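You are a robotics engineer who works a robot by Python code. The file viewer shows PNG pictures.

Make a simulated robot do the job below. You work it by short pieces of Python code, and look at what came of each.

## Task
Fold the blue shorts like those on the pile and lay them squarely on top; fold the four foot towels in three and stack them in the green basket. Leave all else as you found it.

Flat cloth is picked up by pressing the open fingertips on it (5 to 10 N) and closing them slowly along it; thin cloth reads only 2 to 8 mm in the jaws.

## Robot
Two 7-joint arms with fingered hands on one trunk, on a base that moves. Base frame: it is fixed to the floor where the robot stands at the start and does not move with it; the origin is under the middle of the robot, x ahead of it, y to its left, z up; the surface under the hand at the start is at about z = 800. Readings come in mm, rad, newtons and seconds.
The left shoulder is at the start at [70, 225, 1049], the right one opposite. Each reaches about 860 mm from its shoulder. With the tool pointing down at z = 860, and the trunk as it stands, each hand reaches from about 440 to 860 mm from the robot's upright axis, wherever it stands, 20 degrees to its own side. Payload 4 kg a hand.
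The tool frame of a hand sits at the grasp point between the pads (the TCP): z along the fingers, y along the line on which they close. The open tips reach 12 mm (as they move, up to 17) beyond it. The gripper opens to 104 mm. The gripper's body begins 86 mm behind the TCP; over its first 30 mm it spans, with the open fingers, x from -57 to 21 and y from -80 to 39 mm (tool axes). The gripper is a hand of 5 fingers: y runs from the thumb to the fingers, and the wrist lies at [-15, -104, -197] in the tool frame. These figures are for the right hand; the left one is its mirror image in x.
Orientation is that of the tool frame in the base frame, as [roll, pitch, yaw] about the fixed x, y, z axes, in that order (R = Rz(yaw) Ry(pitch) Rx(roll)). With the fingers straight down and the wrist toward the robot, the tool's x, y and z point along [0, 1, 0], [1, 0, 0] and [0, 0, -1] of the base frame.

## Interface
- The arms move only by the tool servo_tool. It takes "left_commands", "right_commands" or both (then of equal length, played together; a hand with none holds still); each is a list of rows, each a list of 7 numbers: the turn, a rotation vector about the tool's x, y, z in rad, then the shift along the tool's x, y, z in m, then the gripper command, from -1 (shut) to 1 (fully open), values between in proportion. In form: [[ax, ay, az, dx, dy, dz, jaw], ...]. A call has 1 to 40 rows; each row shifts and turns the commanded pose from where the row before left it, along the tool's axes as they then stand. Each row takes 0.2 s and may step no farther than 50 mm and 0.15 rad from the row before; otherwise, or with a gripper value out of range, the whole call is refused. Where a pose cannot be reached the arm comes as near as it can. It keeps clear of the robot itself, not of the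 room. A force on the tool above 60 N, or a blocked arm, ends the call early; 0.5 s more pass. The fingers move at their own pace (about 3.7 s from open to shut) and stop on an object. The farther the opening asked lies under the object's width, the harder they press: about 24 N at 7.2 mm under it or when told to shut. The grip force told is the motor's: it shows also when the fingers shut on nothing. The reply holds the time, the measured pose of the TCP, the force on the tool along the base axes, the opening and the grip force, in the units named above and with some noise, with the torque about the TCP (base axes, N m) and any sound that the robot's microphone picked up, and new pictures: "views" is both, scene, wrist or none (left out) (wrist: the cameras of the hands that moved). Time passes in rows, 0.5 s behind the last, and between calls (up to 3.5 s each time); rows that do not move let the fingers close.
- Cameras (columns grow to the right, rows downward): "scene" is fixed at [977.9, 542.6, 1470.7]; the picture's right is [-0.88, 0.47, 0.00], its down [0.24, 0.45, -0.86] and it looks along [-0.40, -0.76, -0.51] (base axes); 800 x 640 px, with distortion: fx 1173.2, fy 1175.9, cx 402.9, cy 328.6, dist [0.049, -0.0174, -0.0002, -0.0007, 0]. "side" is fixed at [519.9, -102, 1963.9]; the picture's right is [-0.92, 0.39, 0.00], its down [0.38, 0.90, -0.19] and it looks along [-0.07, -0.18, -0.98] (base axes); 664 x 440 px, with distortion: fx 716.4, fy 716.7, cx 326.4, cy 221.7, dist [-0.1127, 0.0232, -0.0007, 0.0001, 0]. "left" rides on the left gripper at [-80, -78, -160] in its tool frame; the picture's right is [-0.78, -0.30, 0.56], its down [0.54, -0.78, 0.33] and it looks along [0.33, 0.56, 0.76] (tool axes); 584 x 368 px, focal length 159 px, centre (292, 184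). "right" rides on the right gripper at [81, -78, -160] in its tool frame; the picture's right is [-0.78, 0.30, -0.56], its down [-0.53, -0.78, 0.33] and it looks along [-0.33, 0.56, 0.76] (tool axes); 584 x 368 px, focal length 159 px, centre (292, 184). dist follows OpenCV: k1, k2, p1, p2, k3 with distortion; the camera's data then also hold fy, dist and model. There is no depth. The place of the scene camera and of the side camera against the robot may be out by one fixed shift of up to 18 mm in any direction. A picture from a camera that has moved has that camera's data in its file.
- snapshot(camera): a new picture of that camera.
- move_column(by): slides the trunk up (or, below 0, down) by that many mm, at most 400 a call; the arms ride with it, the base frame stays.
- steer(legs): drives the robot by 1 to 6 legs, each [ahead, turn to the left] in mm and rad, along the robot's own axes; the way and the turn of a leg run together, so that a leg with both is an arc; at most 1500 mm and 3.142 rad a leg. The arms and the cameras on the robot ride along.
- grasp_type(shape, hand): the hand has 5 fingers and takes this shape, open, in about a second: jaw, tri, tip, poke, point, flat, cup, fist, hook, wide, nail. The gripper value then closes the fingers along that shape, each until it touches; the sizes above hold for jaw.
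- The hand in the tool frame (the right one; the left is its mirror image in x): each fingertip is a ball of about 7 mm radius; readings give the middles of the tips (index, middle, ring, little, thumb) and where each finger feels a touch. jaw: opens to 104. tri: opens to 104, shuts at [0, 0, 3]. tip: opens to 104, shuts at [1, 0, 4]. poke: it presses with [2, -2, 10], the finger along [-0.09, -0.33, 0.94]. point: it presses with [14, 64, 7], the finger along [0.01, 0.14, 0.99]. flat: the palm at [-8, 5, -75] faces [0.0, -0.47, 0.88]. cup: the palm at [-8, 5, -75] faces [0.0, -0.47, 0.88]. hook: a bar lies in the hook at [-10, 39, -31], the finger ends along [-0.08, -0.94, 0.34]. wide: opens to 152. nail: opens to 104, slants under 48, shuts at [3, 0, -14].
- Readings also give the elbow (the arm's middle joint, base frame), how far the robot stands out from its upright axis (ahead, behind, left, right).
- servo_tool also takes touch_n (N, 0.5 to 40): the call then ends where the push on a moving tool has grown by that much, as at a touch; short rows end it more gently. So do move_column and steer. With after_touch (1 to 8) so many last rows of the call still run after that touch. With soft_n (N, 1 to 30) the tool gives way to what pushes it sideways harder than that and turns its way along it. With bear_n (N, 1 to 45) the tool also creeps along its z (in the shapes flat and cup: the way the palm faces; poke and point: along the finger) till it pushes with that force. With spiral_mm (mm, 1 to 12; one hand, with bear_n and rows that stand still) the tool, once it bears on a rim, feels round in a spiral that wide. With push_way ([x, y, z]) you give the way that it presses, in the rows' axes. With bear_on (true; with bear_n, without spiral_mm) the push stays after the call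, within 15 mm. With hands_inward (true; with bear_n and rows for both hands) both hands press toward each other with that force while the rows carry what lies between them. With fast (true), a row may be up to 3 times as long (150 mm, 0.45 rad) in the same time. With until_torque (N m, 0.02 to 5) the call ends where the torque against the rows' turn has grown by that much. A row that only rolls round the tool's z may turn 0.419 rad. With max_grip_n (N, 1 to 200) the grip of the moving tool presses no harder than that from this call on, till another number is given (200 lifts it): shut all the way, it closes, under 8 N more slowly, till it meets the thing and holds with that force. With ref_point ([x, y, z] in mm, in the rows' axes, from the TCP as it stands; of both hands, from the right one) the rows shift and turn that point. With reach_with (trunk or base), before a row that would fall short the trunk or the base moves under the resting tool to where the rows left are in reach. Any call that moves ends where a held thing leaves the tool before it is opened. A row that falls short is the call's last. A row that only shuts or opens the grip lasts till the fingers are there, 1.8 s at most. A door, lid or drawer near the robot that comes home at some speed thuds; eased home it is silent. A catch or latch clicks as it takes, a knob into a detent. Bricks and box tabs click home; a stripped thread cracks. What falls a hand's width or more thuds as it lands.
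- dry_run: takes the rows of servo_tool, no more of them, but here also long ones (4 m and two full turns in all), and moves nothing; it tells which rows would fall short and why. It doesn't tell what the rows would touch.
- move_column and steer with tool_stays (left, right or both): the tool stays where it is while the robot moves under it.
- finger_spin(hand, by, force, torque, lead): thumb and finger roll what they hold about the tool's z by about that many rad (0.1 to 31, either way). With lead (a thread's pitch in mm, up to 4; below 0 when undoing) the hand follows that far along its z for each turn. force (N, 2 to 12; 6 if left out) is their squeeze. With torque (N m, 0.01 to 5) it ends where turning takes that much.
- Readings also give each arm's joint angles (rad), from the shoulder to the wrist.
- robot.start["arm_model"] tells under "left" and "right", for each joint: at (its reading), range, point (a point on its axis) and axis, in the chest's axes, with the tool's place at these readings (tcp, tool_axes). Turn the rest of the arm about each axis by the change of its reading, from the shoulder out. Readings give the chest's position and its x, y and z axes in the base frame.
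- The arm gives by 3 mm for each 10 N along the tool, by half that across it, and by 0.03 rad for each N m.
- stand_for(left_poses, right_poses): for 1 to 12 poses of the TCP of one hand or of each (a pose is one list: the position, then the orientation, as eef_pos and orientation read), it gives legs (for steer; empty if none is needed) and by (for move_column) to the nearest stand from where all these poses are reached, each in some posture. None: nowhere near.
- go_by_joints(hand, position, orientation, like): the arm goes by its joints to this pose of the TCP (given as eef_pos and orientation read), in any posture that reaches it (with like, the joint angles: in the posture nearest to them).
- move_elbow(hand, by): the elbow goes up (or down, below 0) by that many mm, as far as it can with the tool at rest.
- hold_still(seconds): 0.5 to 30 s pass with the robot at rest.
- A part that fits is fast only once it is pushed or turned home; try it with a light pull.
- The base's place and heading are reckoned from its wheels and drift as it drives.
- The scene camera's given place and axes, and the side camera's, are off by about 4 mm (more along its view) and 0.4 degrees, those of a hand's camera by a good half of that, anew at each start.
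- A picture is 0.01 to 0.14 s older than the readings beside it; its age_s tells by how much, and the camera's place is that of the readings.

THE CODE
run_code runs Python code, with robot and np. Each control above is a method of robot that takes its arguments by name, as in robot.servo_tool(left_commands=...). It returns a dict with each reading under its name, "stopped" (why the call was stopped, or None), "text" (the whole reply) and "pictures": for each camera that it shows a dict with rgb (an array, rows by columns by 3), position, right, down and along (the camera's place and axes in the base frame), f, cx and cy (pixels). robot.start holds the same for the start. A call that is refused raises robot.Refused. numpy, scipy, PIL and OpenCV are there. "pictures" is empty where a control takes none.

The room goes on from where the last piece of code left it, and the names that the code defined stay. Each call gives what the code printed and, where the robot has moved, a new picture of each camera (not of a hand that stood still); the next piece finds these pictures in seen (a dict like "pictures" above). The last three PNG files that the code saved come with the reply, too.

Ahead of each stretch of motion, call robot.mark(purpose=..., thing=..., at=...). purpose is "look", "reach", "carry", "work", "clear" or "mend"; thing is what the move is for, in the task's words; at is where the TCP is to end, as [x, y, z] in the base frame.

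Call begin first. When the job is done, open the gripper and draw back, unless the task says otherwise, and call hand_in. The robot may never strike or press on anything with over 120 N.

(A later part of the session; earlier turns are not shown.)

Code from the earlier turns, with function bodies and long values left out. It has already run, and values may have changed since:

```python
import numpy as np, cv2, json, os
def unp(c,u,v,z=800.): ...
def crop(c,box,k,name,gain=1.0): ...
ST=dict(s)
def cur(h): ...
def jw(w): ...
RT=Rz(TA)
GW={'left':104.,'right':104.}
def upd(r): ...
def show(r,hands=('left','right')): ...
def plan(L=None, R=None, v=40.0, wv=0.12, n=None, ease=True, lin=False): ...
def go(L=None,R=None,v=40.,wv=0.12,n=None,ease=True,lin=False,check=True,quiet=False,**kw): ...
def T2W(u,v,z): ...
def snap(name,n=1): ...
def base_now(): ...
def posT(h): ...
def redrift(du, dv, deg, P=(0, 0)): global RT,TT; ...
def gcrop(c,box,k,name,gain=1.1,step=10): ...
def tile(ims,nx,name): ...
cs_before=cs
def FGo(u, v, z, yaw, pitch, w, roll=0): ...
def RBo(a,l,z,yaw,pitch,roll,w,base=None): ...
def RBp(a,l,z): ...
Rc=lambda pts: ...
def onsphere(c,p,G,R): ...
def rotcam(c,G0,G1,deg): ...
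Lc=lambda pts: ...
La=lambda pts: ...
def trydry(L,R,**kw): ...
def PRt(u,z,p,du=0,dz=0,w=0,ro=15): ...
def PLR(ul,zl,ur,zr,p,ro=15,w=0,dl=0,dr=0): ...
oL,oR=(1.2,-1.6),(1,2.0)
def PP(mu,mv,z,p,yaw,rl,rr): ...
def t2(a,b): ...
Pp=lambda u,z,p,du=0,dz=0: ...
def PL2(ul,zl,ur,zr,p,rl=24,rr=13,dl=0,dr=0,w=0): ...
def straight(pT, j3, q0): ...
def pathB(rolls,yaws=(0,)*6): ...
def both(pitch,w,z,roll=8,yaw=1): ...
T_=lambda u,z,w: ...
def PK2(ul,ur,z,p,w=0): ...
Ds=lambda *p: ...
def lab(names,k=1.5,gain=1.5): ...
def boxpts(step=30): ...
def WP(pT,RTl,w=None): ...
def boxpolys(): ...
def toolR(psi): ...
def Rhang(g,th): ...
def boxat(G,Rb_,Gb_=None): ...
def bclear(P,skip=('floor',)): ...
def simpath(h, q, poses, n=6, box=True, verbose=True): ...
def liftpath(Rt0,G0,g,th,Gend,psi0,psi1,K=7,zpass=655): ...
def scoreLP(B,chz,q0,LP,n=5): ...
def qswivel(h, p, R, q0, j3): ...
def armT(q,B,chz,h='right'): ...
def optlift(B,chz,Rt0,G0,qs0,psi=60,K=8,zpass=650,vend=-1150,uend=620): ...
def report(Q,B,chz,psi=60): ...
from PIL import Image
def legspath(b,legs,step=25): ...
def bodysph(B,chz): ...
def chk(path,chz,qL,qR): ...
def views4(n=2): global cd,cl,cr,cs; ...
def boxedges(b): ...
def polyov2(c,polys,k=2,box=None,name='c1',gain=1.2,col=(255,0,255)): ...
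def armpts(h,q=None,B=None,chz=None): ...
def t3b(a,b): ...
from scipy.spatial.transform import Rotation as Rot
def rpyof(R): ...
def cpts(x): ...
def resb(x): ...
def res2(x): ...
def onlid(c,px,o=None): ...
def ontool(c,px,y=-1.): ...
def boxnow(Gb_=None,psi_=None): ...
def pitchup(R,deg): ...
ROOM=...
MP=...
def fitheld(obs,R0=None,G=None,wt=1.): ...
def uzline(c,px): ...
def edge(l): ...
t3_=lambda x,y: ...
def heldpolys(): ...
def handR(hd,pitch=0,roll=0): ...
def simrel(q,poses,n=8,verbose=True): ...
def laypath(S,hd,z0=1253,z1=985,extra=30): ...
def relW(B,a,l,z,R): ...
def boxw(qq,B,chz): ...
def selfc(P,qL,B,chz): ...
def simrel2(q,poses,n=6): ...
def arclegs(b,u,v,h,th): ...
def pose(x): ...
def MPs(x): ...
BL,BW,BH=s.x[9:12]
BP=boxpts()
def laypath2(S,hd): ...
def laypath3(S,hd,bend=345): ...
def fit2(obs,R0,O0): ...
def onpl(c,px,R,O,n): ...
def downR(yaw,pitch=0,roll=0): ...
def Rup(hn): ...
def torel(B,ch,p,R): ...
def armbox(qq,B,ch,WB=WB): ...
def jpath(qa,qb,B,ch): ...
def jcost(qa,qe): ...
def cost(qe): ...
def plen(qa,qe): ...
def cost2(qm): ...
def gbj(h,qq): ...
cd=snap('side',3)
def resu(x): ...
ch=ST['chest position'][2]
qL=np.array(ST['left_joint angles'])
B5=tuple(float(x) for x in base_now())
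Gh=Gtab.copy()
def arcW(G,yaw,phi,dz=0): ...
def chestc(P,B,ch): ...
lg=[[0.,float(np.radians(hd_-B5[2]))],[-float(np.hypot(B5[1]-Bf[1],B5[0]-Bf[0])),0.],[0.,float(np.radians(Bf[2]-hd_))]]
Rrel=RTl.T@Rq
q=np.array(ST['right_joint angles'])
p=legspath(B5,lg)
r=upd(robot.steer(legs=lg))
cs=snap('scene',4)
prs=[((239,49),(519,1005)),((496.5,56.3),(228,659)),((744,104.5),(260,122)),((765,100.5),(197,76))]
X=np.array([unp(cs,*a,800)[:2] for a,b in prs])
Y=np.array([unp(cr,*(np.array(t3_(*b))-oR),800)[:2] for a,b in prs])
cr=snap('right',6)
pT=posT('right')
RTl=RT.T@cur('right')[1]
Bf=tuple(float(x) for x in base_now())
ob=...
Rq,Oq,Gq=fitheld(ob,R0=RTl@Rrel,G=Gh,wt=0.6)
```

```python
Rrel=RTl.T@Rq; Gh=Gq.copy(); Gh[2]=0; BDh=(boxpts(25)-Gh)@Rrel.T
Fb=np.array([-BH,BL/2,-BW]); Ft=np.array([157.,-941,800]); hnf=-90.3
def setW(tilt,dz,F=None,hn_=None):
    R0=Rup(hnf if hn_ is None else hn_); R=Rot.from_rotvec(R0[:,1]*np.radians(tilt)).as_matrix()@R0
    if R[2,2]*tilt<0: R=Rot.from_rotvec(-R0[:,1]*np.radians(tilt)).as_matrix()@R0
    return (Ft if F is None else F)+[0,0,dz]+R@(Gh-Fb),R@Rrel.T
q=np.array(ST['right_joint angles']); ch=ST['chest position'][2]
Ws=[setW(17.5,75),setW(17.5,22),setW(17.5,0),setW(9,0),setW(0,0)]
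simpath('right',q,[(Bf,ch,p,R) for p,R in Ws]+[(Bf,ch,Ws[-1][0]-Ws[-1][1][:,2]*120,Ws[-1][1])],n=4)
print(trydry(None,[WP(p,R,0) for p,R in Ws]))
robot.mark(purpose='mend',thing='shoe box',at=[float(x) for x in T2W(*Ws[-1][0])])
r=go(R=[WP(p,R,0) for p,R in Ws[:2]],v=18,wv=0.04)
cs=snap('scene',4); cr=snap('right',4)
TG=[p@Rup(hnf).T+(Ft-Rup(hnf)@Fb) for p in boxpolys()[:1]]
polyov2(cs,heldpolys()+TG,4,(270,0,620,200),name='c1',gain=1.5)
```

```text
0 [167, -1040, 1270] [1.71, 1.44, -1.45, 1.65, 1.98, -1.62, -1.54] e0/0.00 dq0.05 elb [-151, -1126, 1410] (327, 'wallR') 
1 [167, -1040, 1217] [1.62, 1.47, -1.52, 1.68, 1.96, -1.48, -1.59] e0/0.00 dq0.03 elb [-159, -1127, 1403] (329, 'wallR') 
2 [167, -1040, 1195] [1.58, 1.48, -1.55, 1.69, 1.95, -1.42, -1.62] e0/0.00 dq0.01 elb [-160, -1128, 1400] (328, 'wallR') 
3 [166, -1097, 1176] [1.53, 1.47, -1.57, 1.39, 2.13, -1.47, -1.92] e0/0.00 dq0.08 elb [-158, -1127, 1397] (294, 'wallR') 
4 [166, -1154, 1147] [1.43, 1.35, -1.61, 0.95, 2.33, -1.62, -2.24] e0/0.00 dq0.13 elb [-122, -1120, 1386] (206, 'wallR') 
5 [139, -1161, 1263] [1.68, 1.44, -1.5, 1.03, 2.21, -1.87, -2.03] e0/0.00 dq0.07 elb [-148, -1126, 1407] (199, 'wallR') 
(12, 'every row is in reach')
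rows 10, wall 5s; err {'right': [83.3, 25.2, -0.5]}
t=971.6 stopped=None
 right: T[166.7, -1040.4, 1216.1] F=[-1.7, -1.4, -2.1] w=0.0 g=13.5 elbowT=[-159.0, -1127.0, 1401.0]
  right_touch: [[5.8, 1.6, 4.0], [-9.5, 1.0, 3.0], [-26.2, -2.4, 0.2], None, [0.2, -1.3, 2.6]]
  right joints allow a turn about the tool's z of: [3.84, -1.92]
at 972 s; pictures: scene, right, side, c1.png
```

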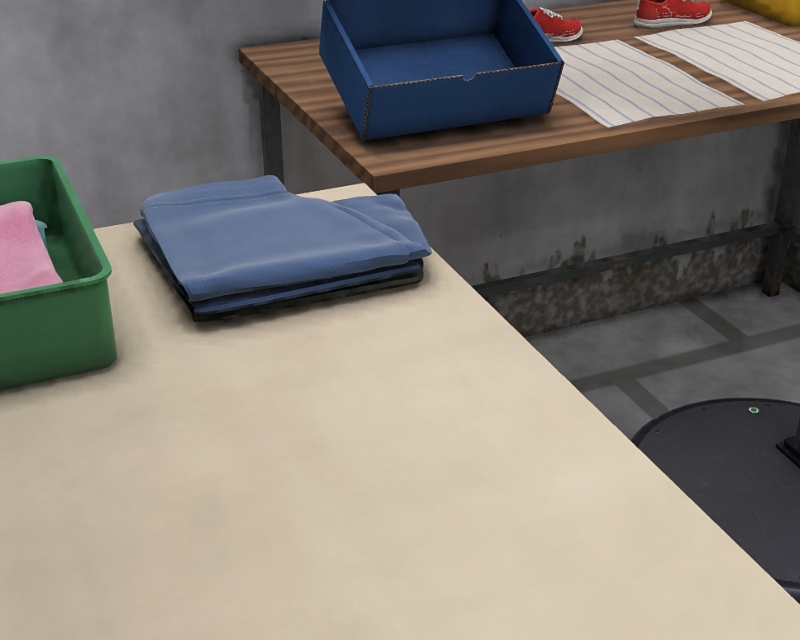

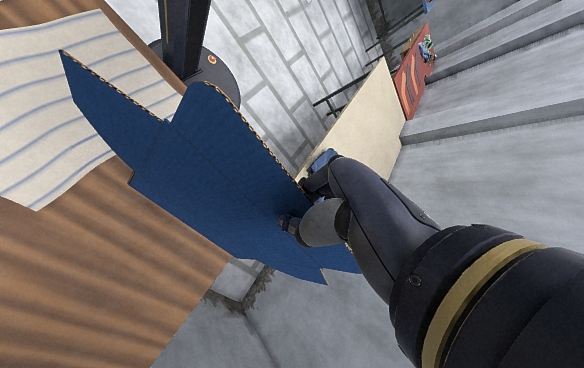

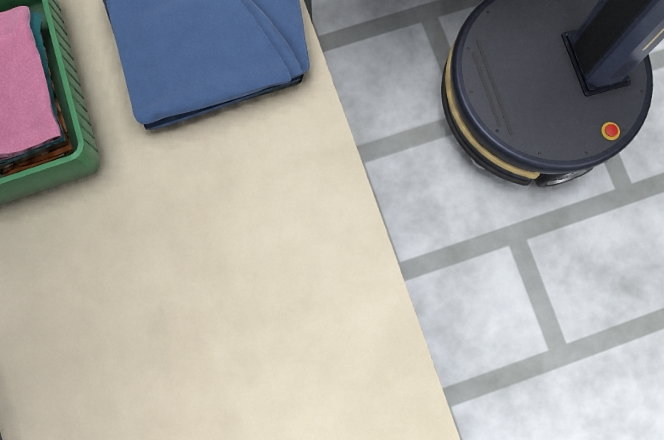

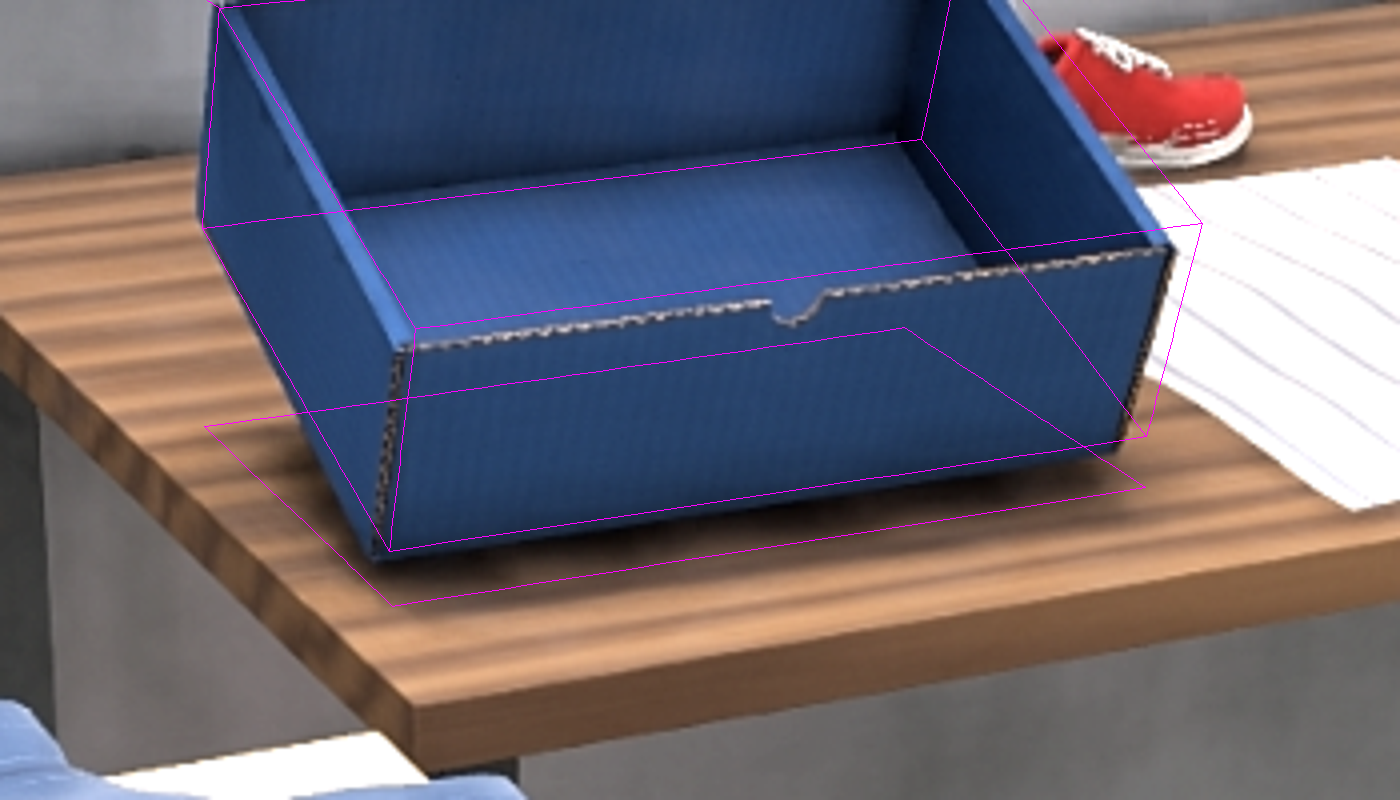

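```python
pT=posT('right'); RTl=RT.T@cur('right')[1]; Rq=RTl@Rrel
R2,O2=fit2([('bn',cs,(363,140)),('bnF',cs,(548.7,113)),('rn',cs,(368.7,87)),('rnF',cs,(563,61)),('tn',cs,(319,54))],Rq,pT-Rq@Gh)
tl=np.degrees(np.arcsin(R2[2,2])); print('heading',np.degrees(np.arctan2(R2[1,2],R2[0,2])).round(1),'tilt',tl.round(1),'slope',np.degrees(np.arcsin(R2[2,1])).round(1),{k:(R2@MP[k]+O2).round().tolist() for k in ('bn','bnF')})
F2=Ft+[-6,0,0]
Ws=[setW(18.5,0,F2),setW(13,-1,F2),setW(7,-1,F2),setW(2,-1,F2),setW(0,-1,F2)]; print(np.round([w[0] for w in Ws]))
r=go(R=[WP(p,R,0) for p,R in Ws],v=14,wv=0.05)
cs=snap('scene',4); polyov2(cs,TG,4,(270,0,620,200),name='c1',gain=1.5)
```

```text
res [-0.2 -0.2  0.  -0.2  0.1  0.1  0.1  0.2 -0.   0.1]
TCP in box [266.5 143.4 -11.7] 
 [[ 0.01 -1.   -0.02]
 [ 0.35  0.02 -0.94]
 [ 0.94 -0.    0.35]]
heading -91.2 tilt 20.3 slope -0.1 {'bn': [312.0, -982.0, 803.0], 'bnF': [-11.0, -975.0, 803.0]}
[[  161. -1033.  1196.]
 [  160. -1071.  1185.]
 [  160. -1110.  1169.]
 [  160. -1142.  1153.]
 [  160. -1154.  1146.]]
rows 13, wall 6s; err {'right': [83.0, 25.9, 0.7]}
t=974.4 stopped=None
 right: T[159.8, -1153.7, 1146.2] F=[0.4, -0.5, -1.9] w=0.0 g=13.9 elbowT=[-129.0, -1121.0, 1387.0]
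  right_touch: [[6.4, 2.4, 3.8], [-10.0, -0.4, 2.9], [-25.8, -2.1, 0.1], None, [-0.2, -2.4, 2.4]]
  right joints allow a turn about the tool's z of: [1.571, -1.047]
at 974 s; pictures: scene, right, side, c1.png
```

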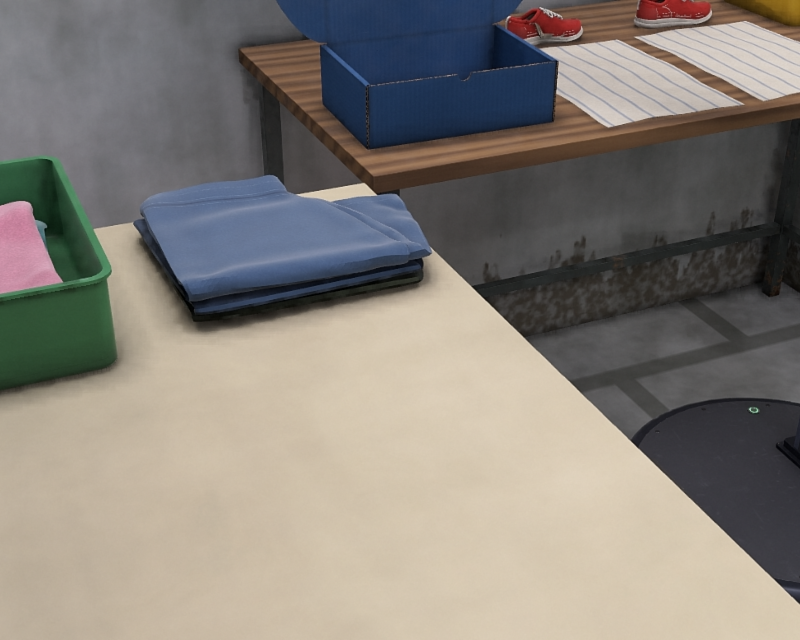

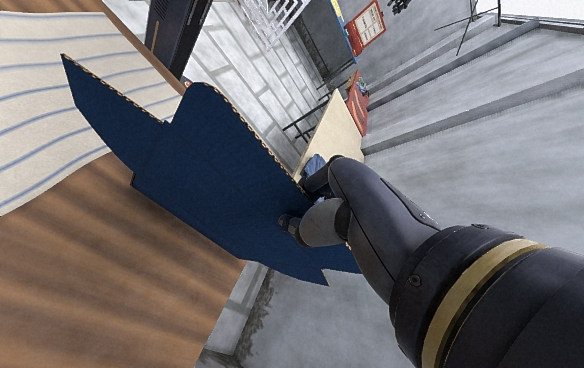

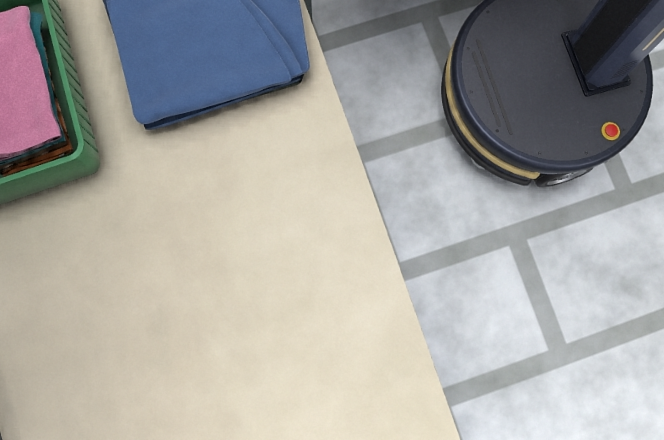

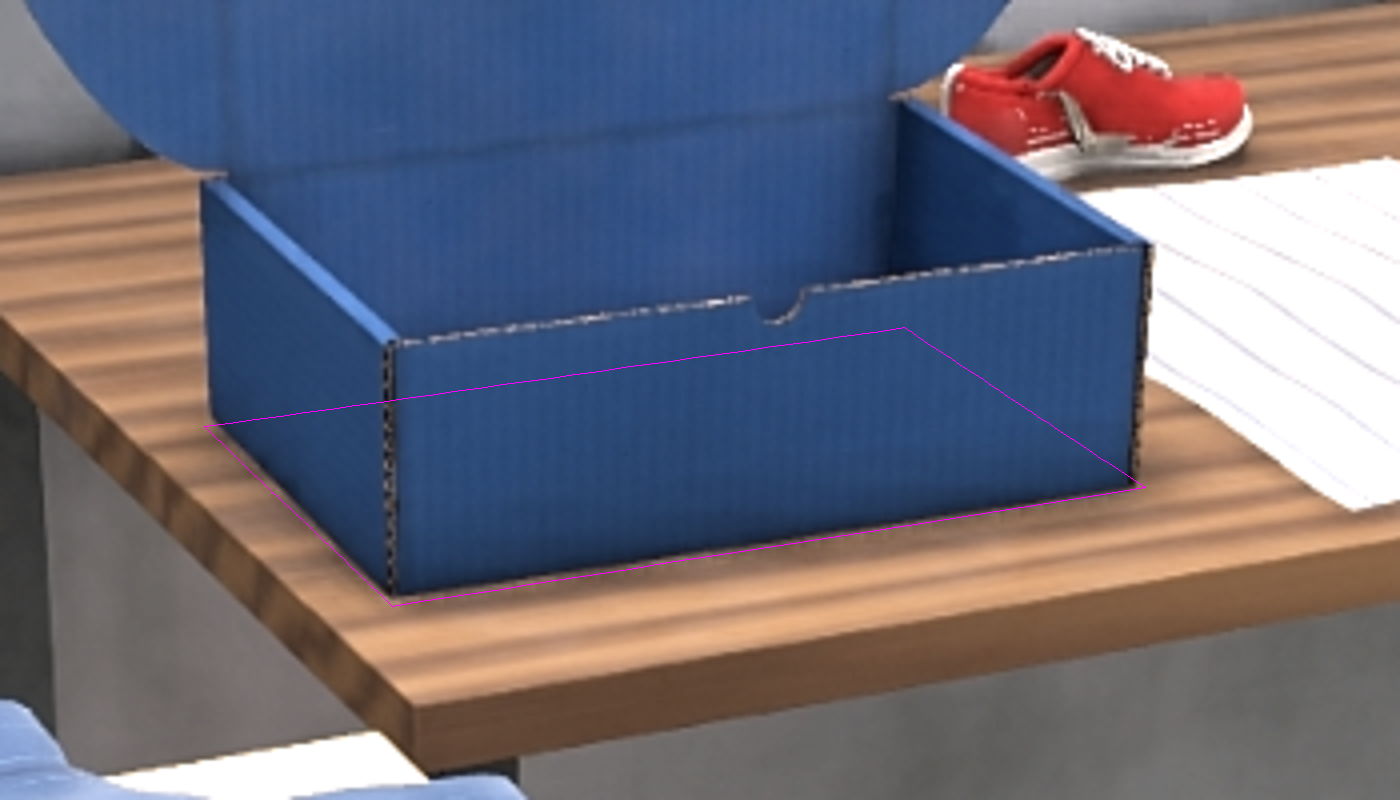

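```python
pT=posT('right'); RTl=RT.T@cur('right')[1]; q=np.array(ST['right_joint angles'])
WBf=boxpts(15)@Rup(hnf).T+(Ft-Rup(hnf)@Fb)
Wr=[(pT-RTl[:,2]*60,RTl,44),(pT-RTl[:,2]*125,RTl,56),(np.array([150,-1060,1310.]),downR(80,0,-10),72),(np.array([200,-800,1300.]),downR(25,8,0),100)]
qs=simpath('right',q,[(Bf,ch,p,R) for p,R,w in Wr],n=6); sq=[q]+qs
print([armbox(sq[i]+(sq[i+1]-sq[i])*k,Bf,ch,WBf) for i in (1,2,3) for k in (0,.33,.66,1)])
robot.mark(purpose='clear',thing='shoe box',at=[float(x) for x in T2W(*Wr[-1][0])])
GW['right']=30.
out,rows=plan(None,[WP(p,R,w) for p,R,w in Wr],30,0.11); rr=[[0,0,0,0,0,0,float(jw(w))] for w in (12,22,30,32)]+rows['right'].tolist(); print(len(rr),robot.dry_run(right_commands=rr)['text'][:120])
r=upd(robot.servo_tool(right_commands=rr)); GW['right']=100.; show(r)
views4(4); polyov2(cs,TG,4,(270,0,620,200),name='c1',gain=1.5)
```

```text
0 [146, -1157, 1205] [1.55, 1.43, -1.56, 1.04, 2.27, -1.73, -2.12] e0/0.00 dq0.02 elb [-146, -1125, 1398] (204, 'wallR') 
1 [132, -1161, 1268] [1.68, 1.46, -1.48, 1.05, 2.2, -1.88, -2.02] e0/0.00 dq0.03 elb [-154, -1127, 1407] (200, 'wallR') 
2 [150, -1060, 1310] [1.75, 1.53, -1.43, 1.53, 2.18, -1.61, -1.37] e0/0.00 dq0.11 elb [-180, -1129, 1408] (219, 'wallR') 
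3 [200, -800, 1300] [1.76, 1.27, -1.48, 2.26, 1.36, -1.08, 0.62] e0/0.00 dq0.41 elb [-97, -1112, 1423] (326, 'wallR') 
[25, 42, 61, 81, 81, 93, 110, 138, 138, 171, 207, 201]
23 every row is in reach
right fingertips at the last pose, as now bent (base frame): [[125.0, -817.0, 1297.0], [131.0, -83
t=980.8 stopped=None
 left: T[89.7, -13.0, 1329.8] F=[-3.7, -0.2, 0.4] w=45.2 g=0.0 elbowT=[-332.0, -73.0, 1510.0]
 right: T[200.4, -800.4, 1300.9] F=[-0.3, -0.5, 0.6] w=98.8 g=0.0 elbowT=[-98.0, -1112.0, 1422.0]
  right joints allow a turn about the tool's z of: [2.269, -3.491]
at 981 s; pictures: scene, right, side, c1.png
```

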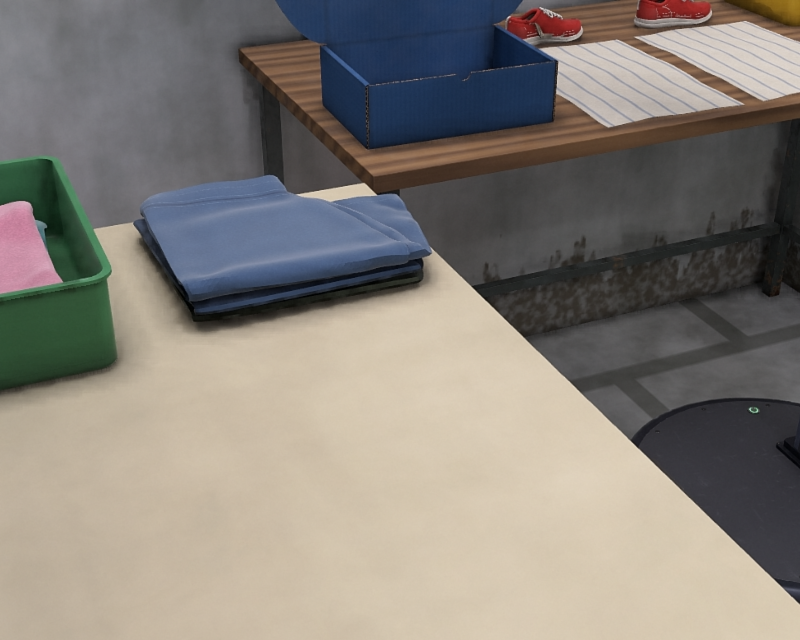

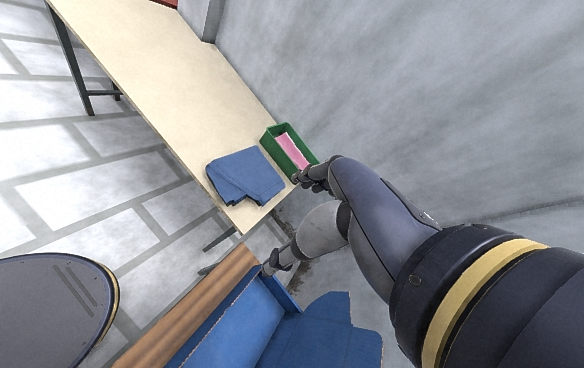

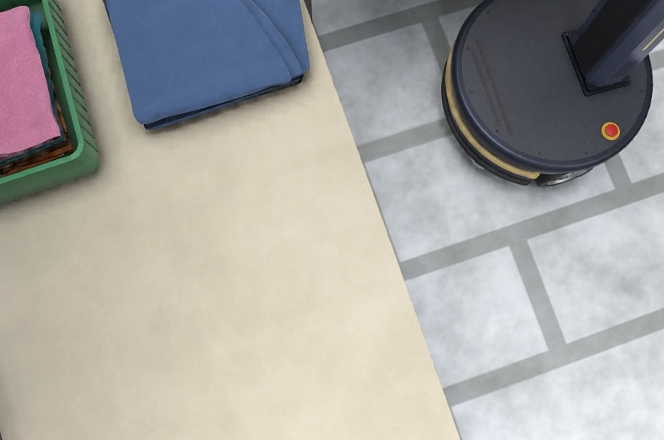

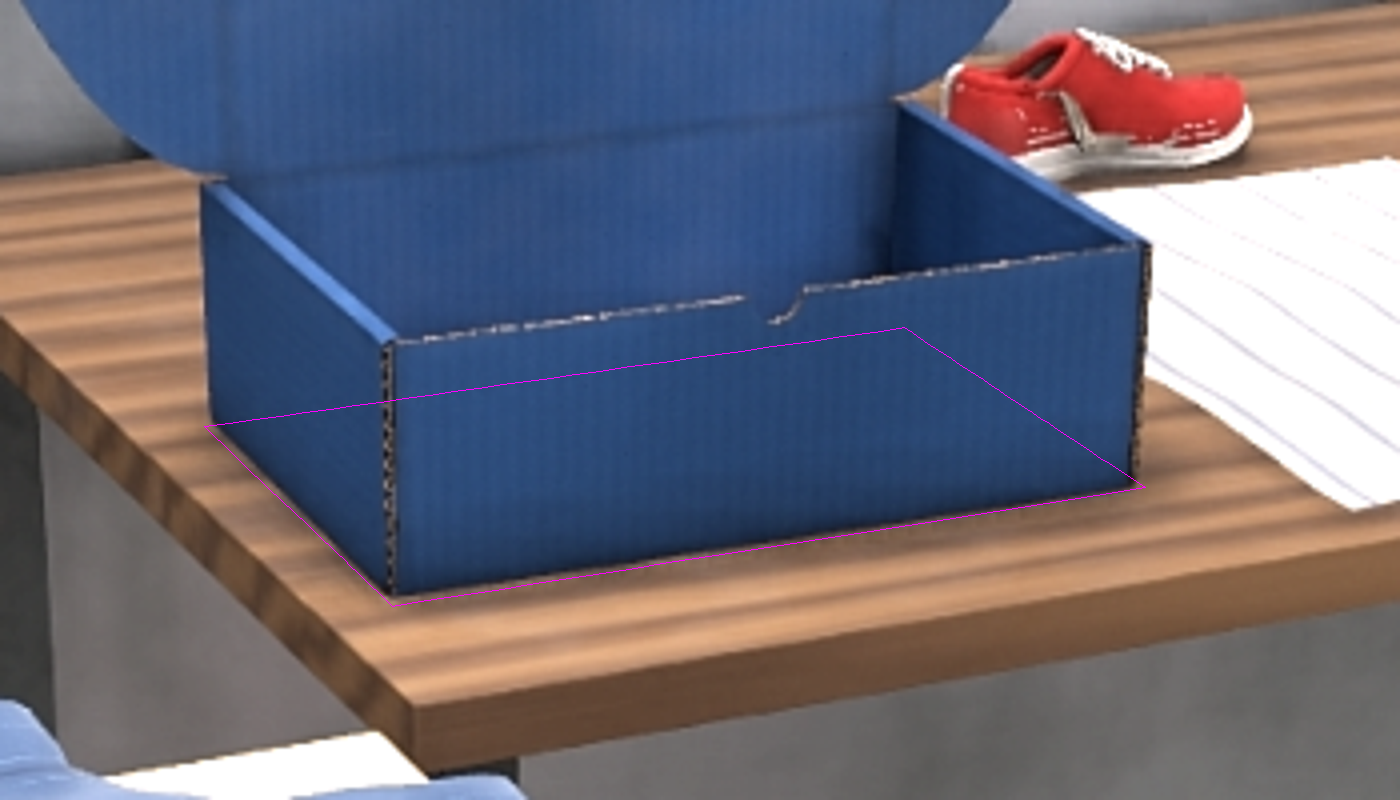

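```python
views4(5)
s0=robot.start['pictures']['scene']['rgb']; d0=robot.start['pictures']['side']['rgb']
tile([Image.fromarray(x.astype(np.uint8)).crop((0,0,800,400)).resize((1400,700)) for x in (s0,cs['rgb'])],1,'c1')
tile([Image.fromarray(x.astype(np.uint8)).crop((0,0,340,220)).resize((850,550)) for x in (d0,cd['rgb'])],2,'c2')
crop(cr,(190,110,340,230),8,'c3')
print('box corners now',[unp(cs,*a,800).round().tolist() for a in ((367.7,148.6),(554,121),(322,105.6))],'start',[unp(cs,*a,800).round().tolist() for a in ((370,150.5),(554.5,121.5),(322,106.5))])
```

```text
box corners now [[315.0, -951.0, 800.0], [-3.0, -943.0, 800.0], [314.0, -1157.0, 800.0]] start [[315.0, -942.0, 800.0], [-2.0, -941.0, 800.0], [316.0, -1153.0, 800.0]]
at 981 s; pictures: c1.png, c2.png, c3.png
```

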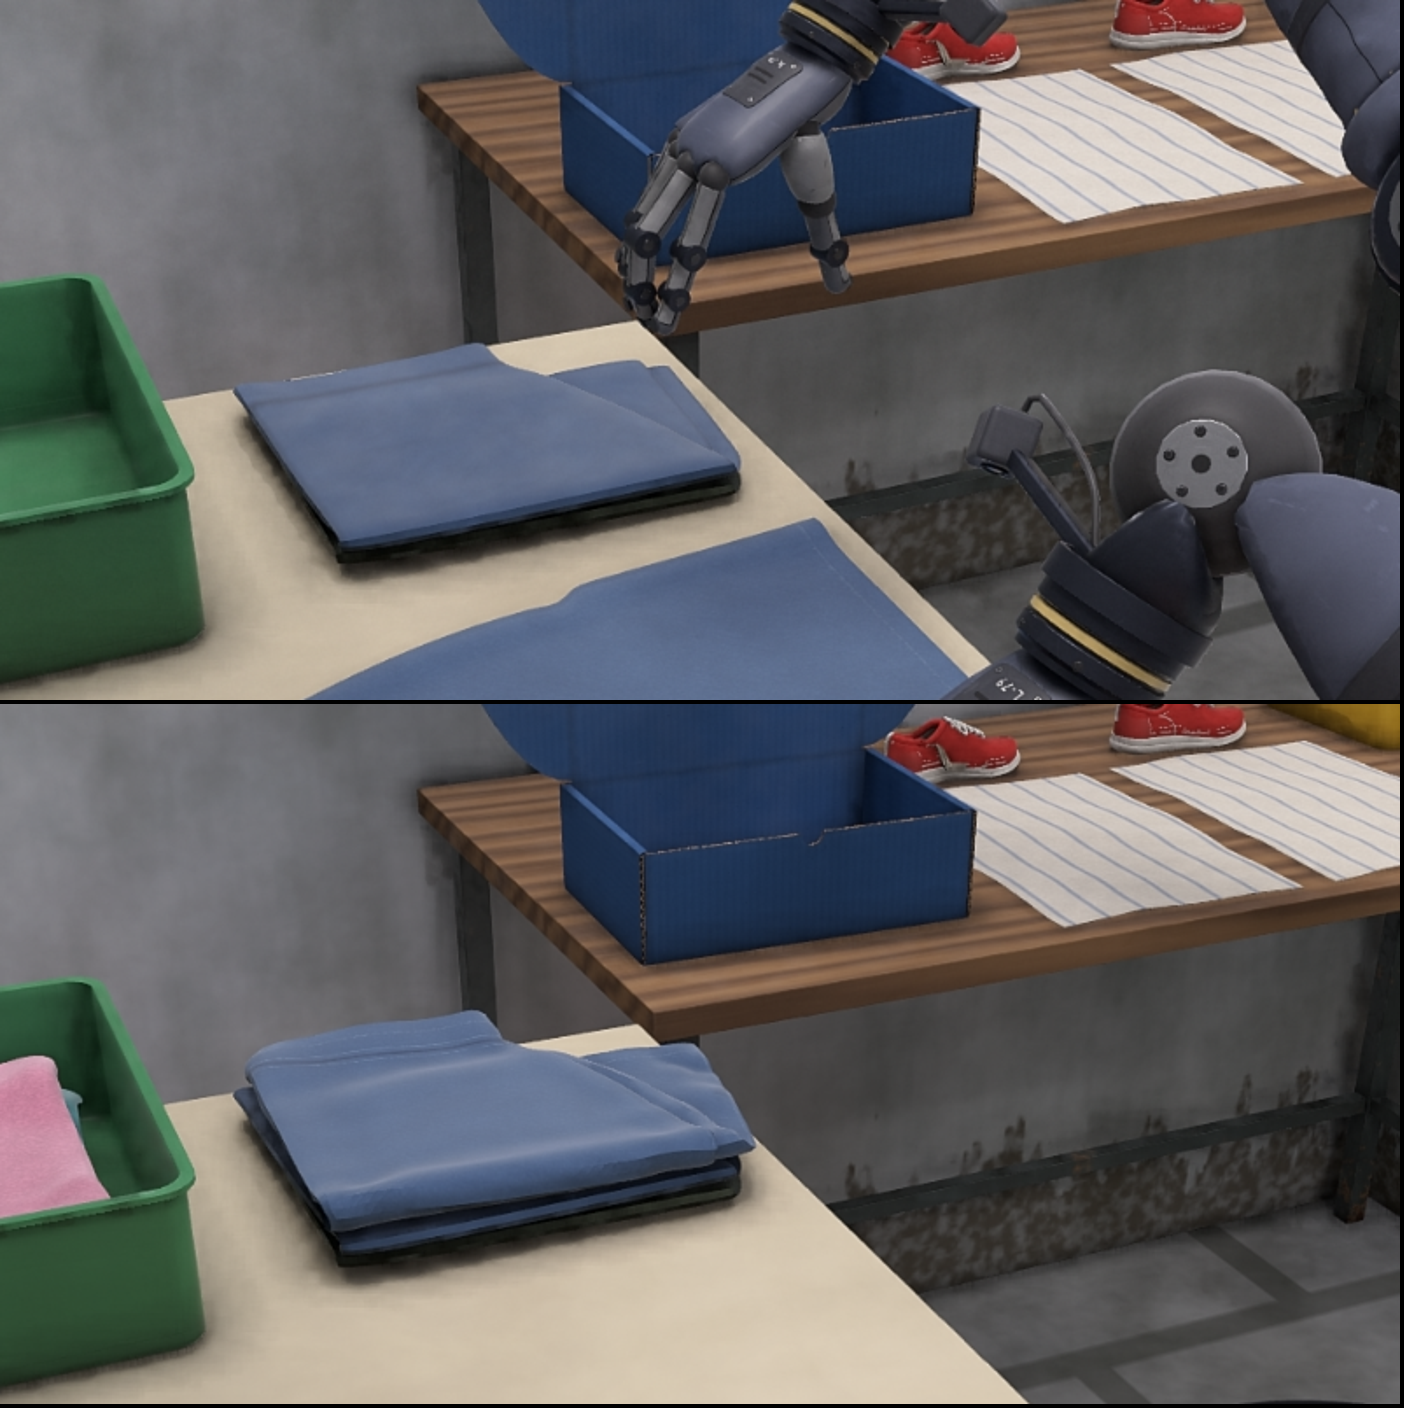

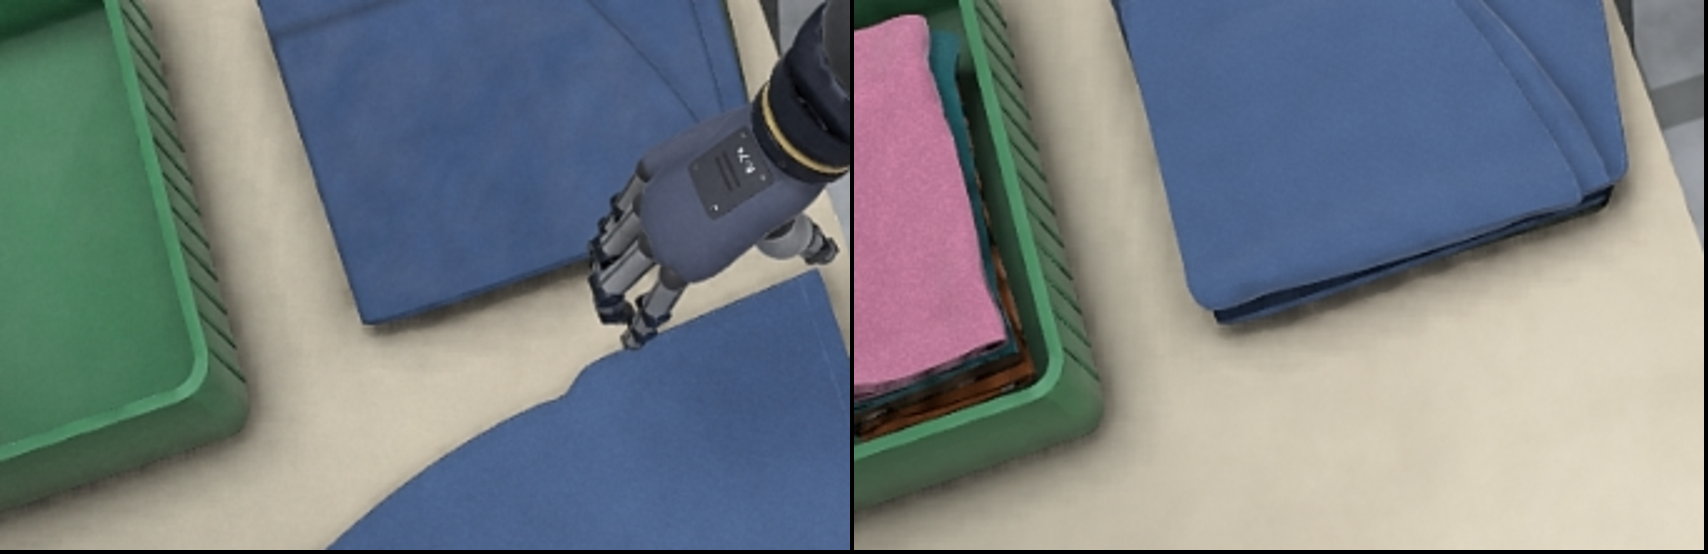

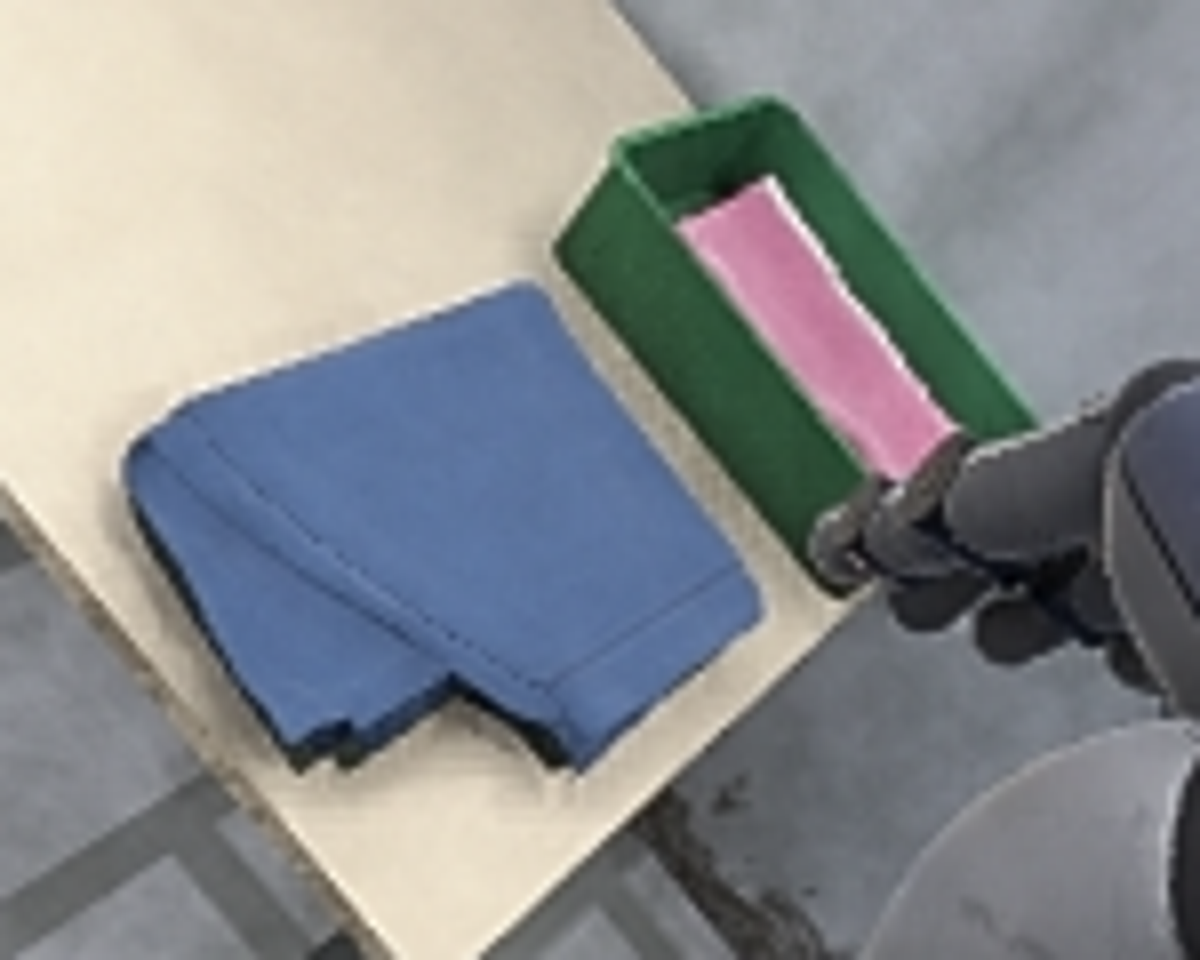

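Request:
hand_in()

```text
Handed in.
```

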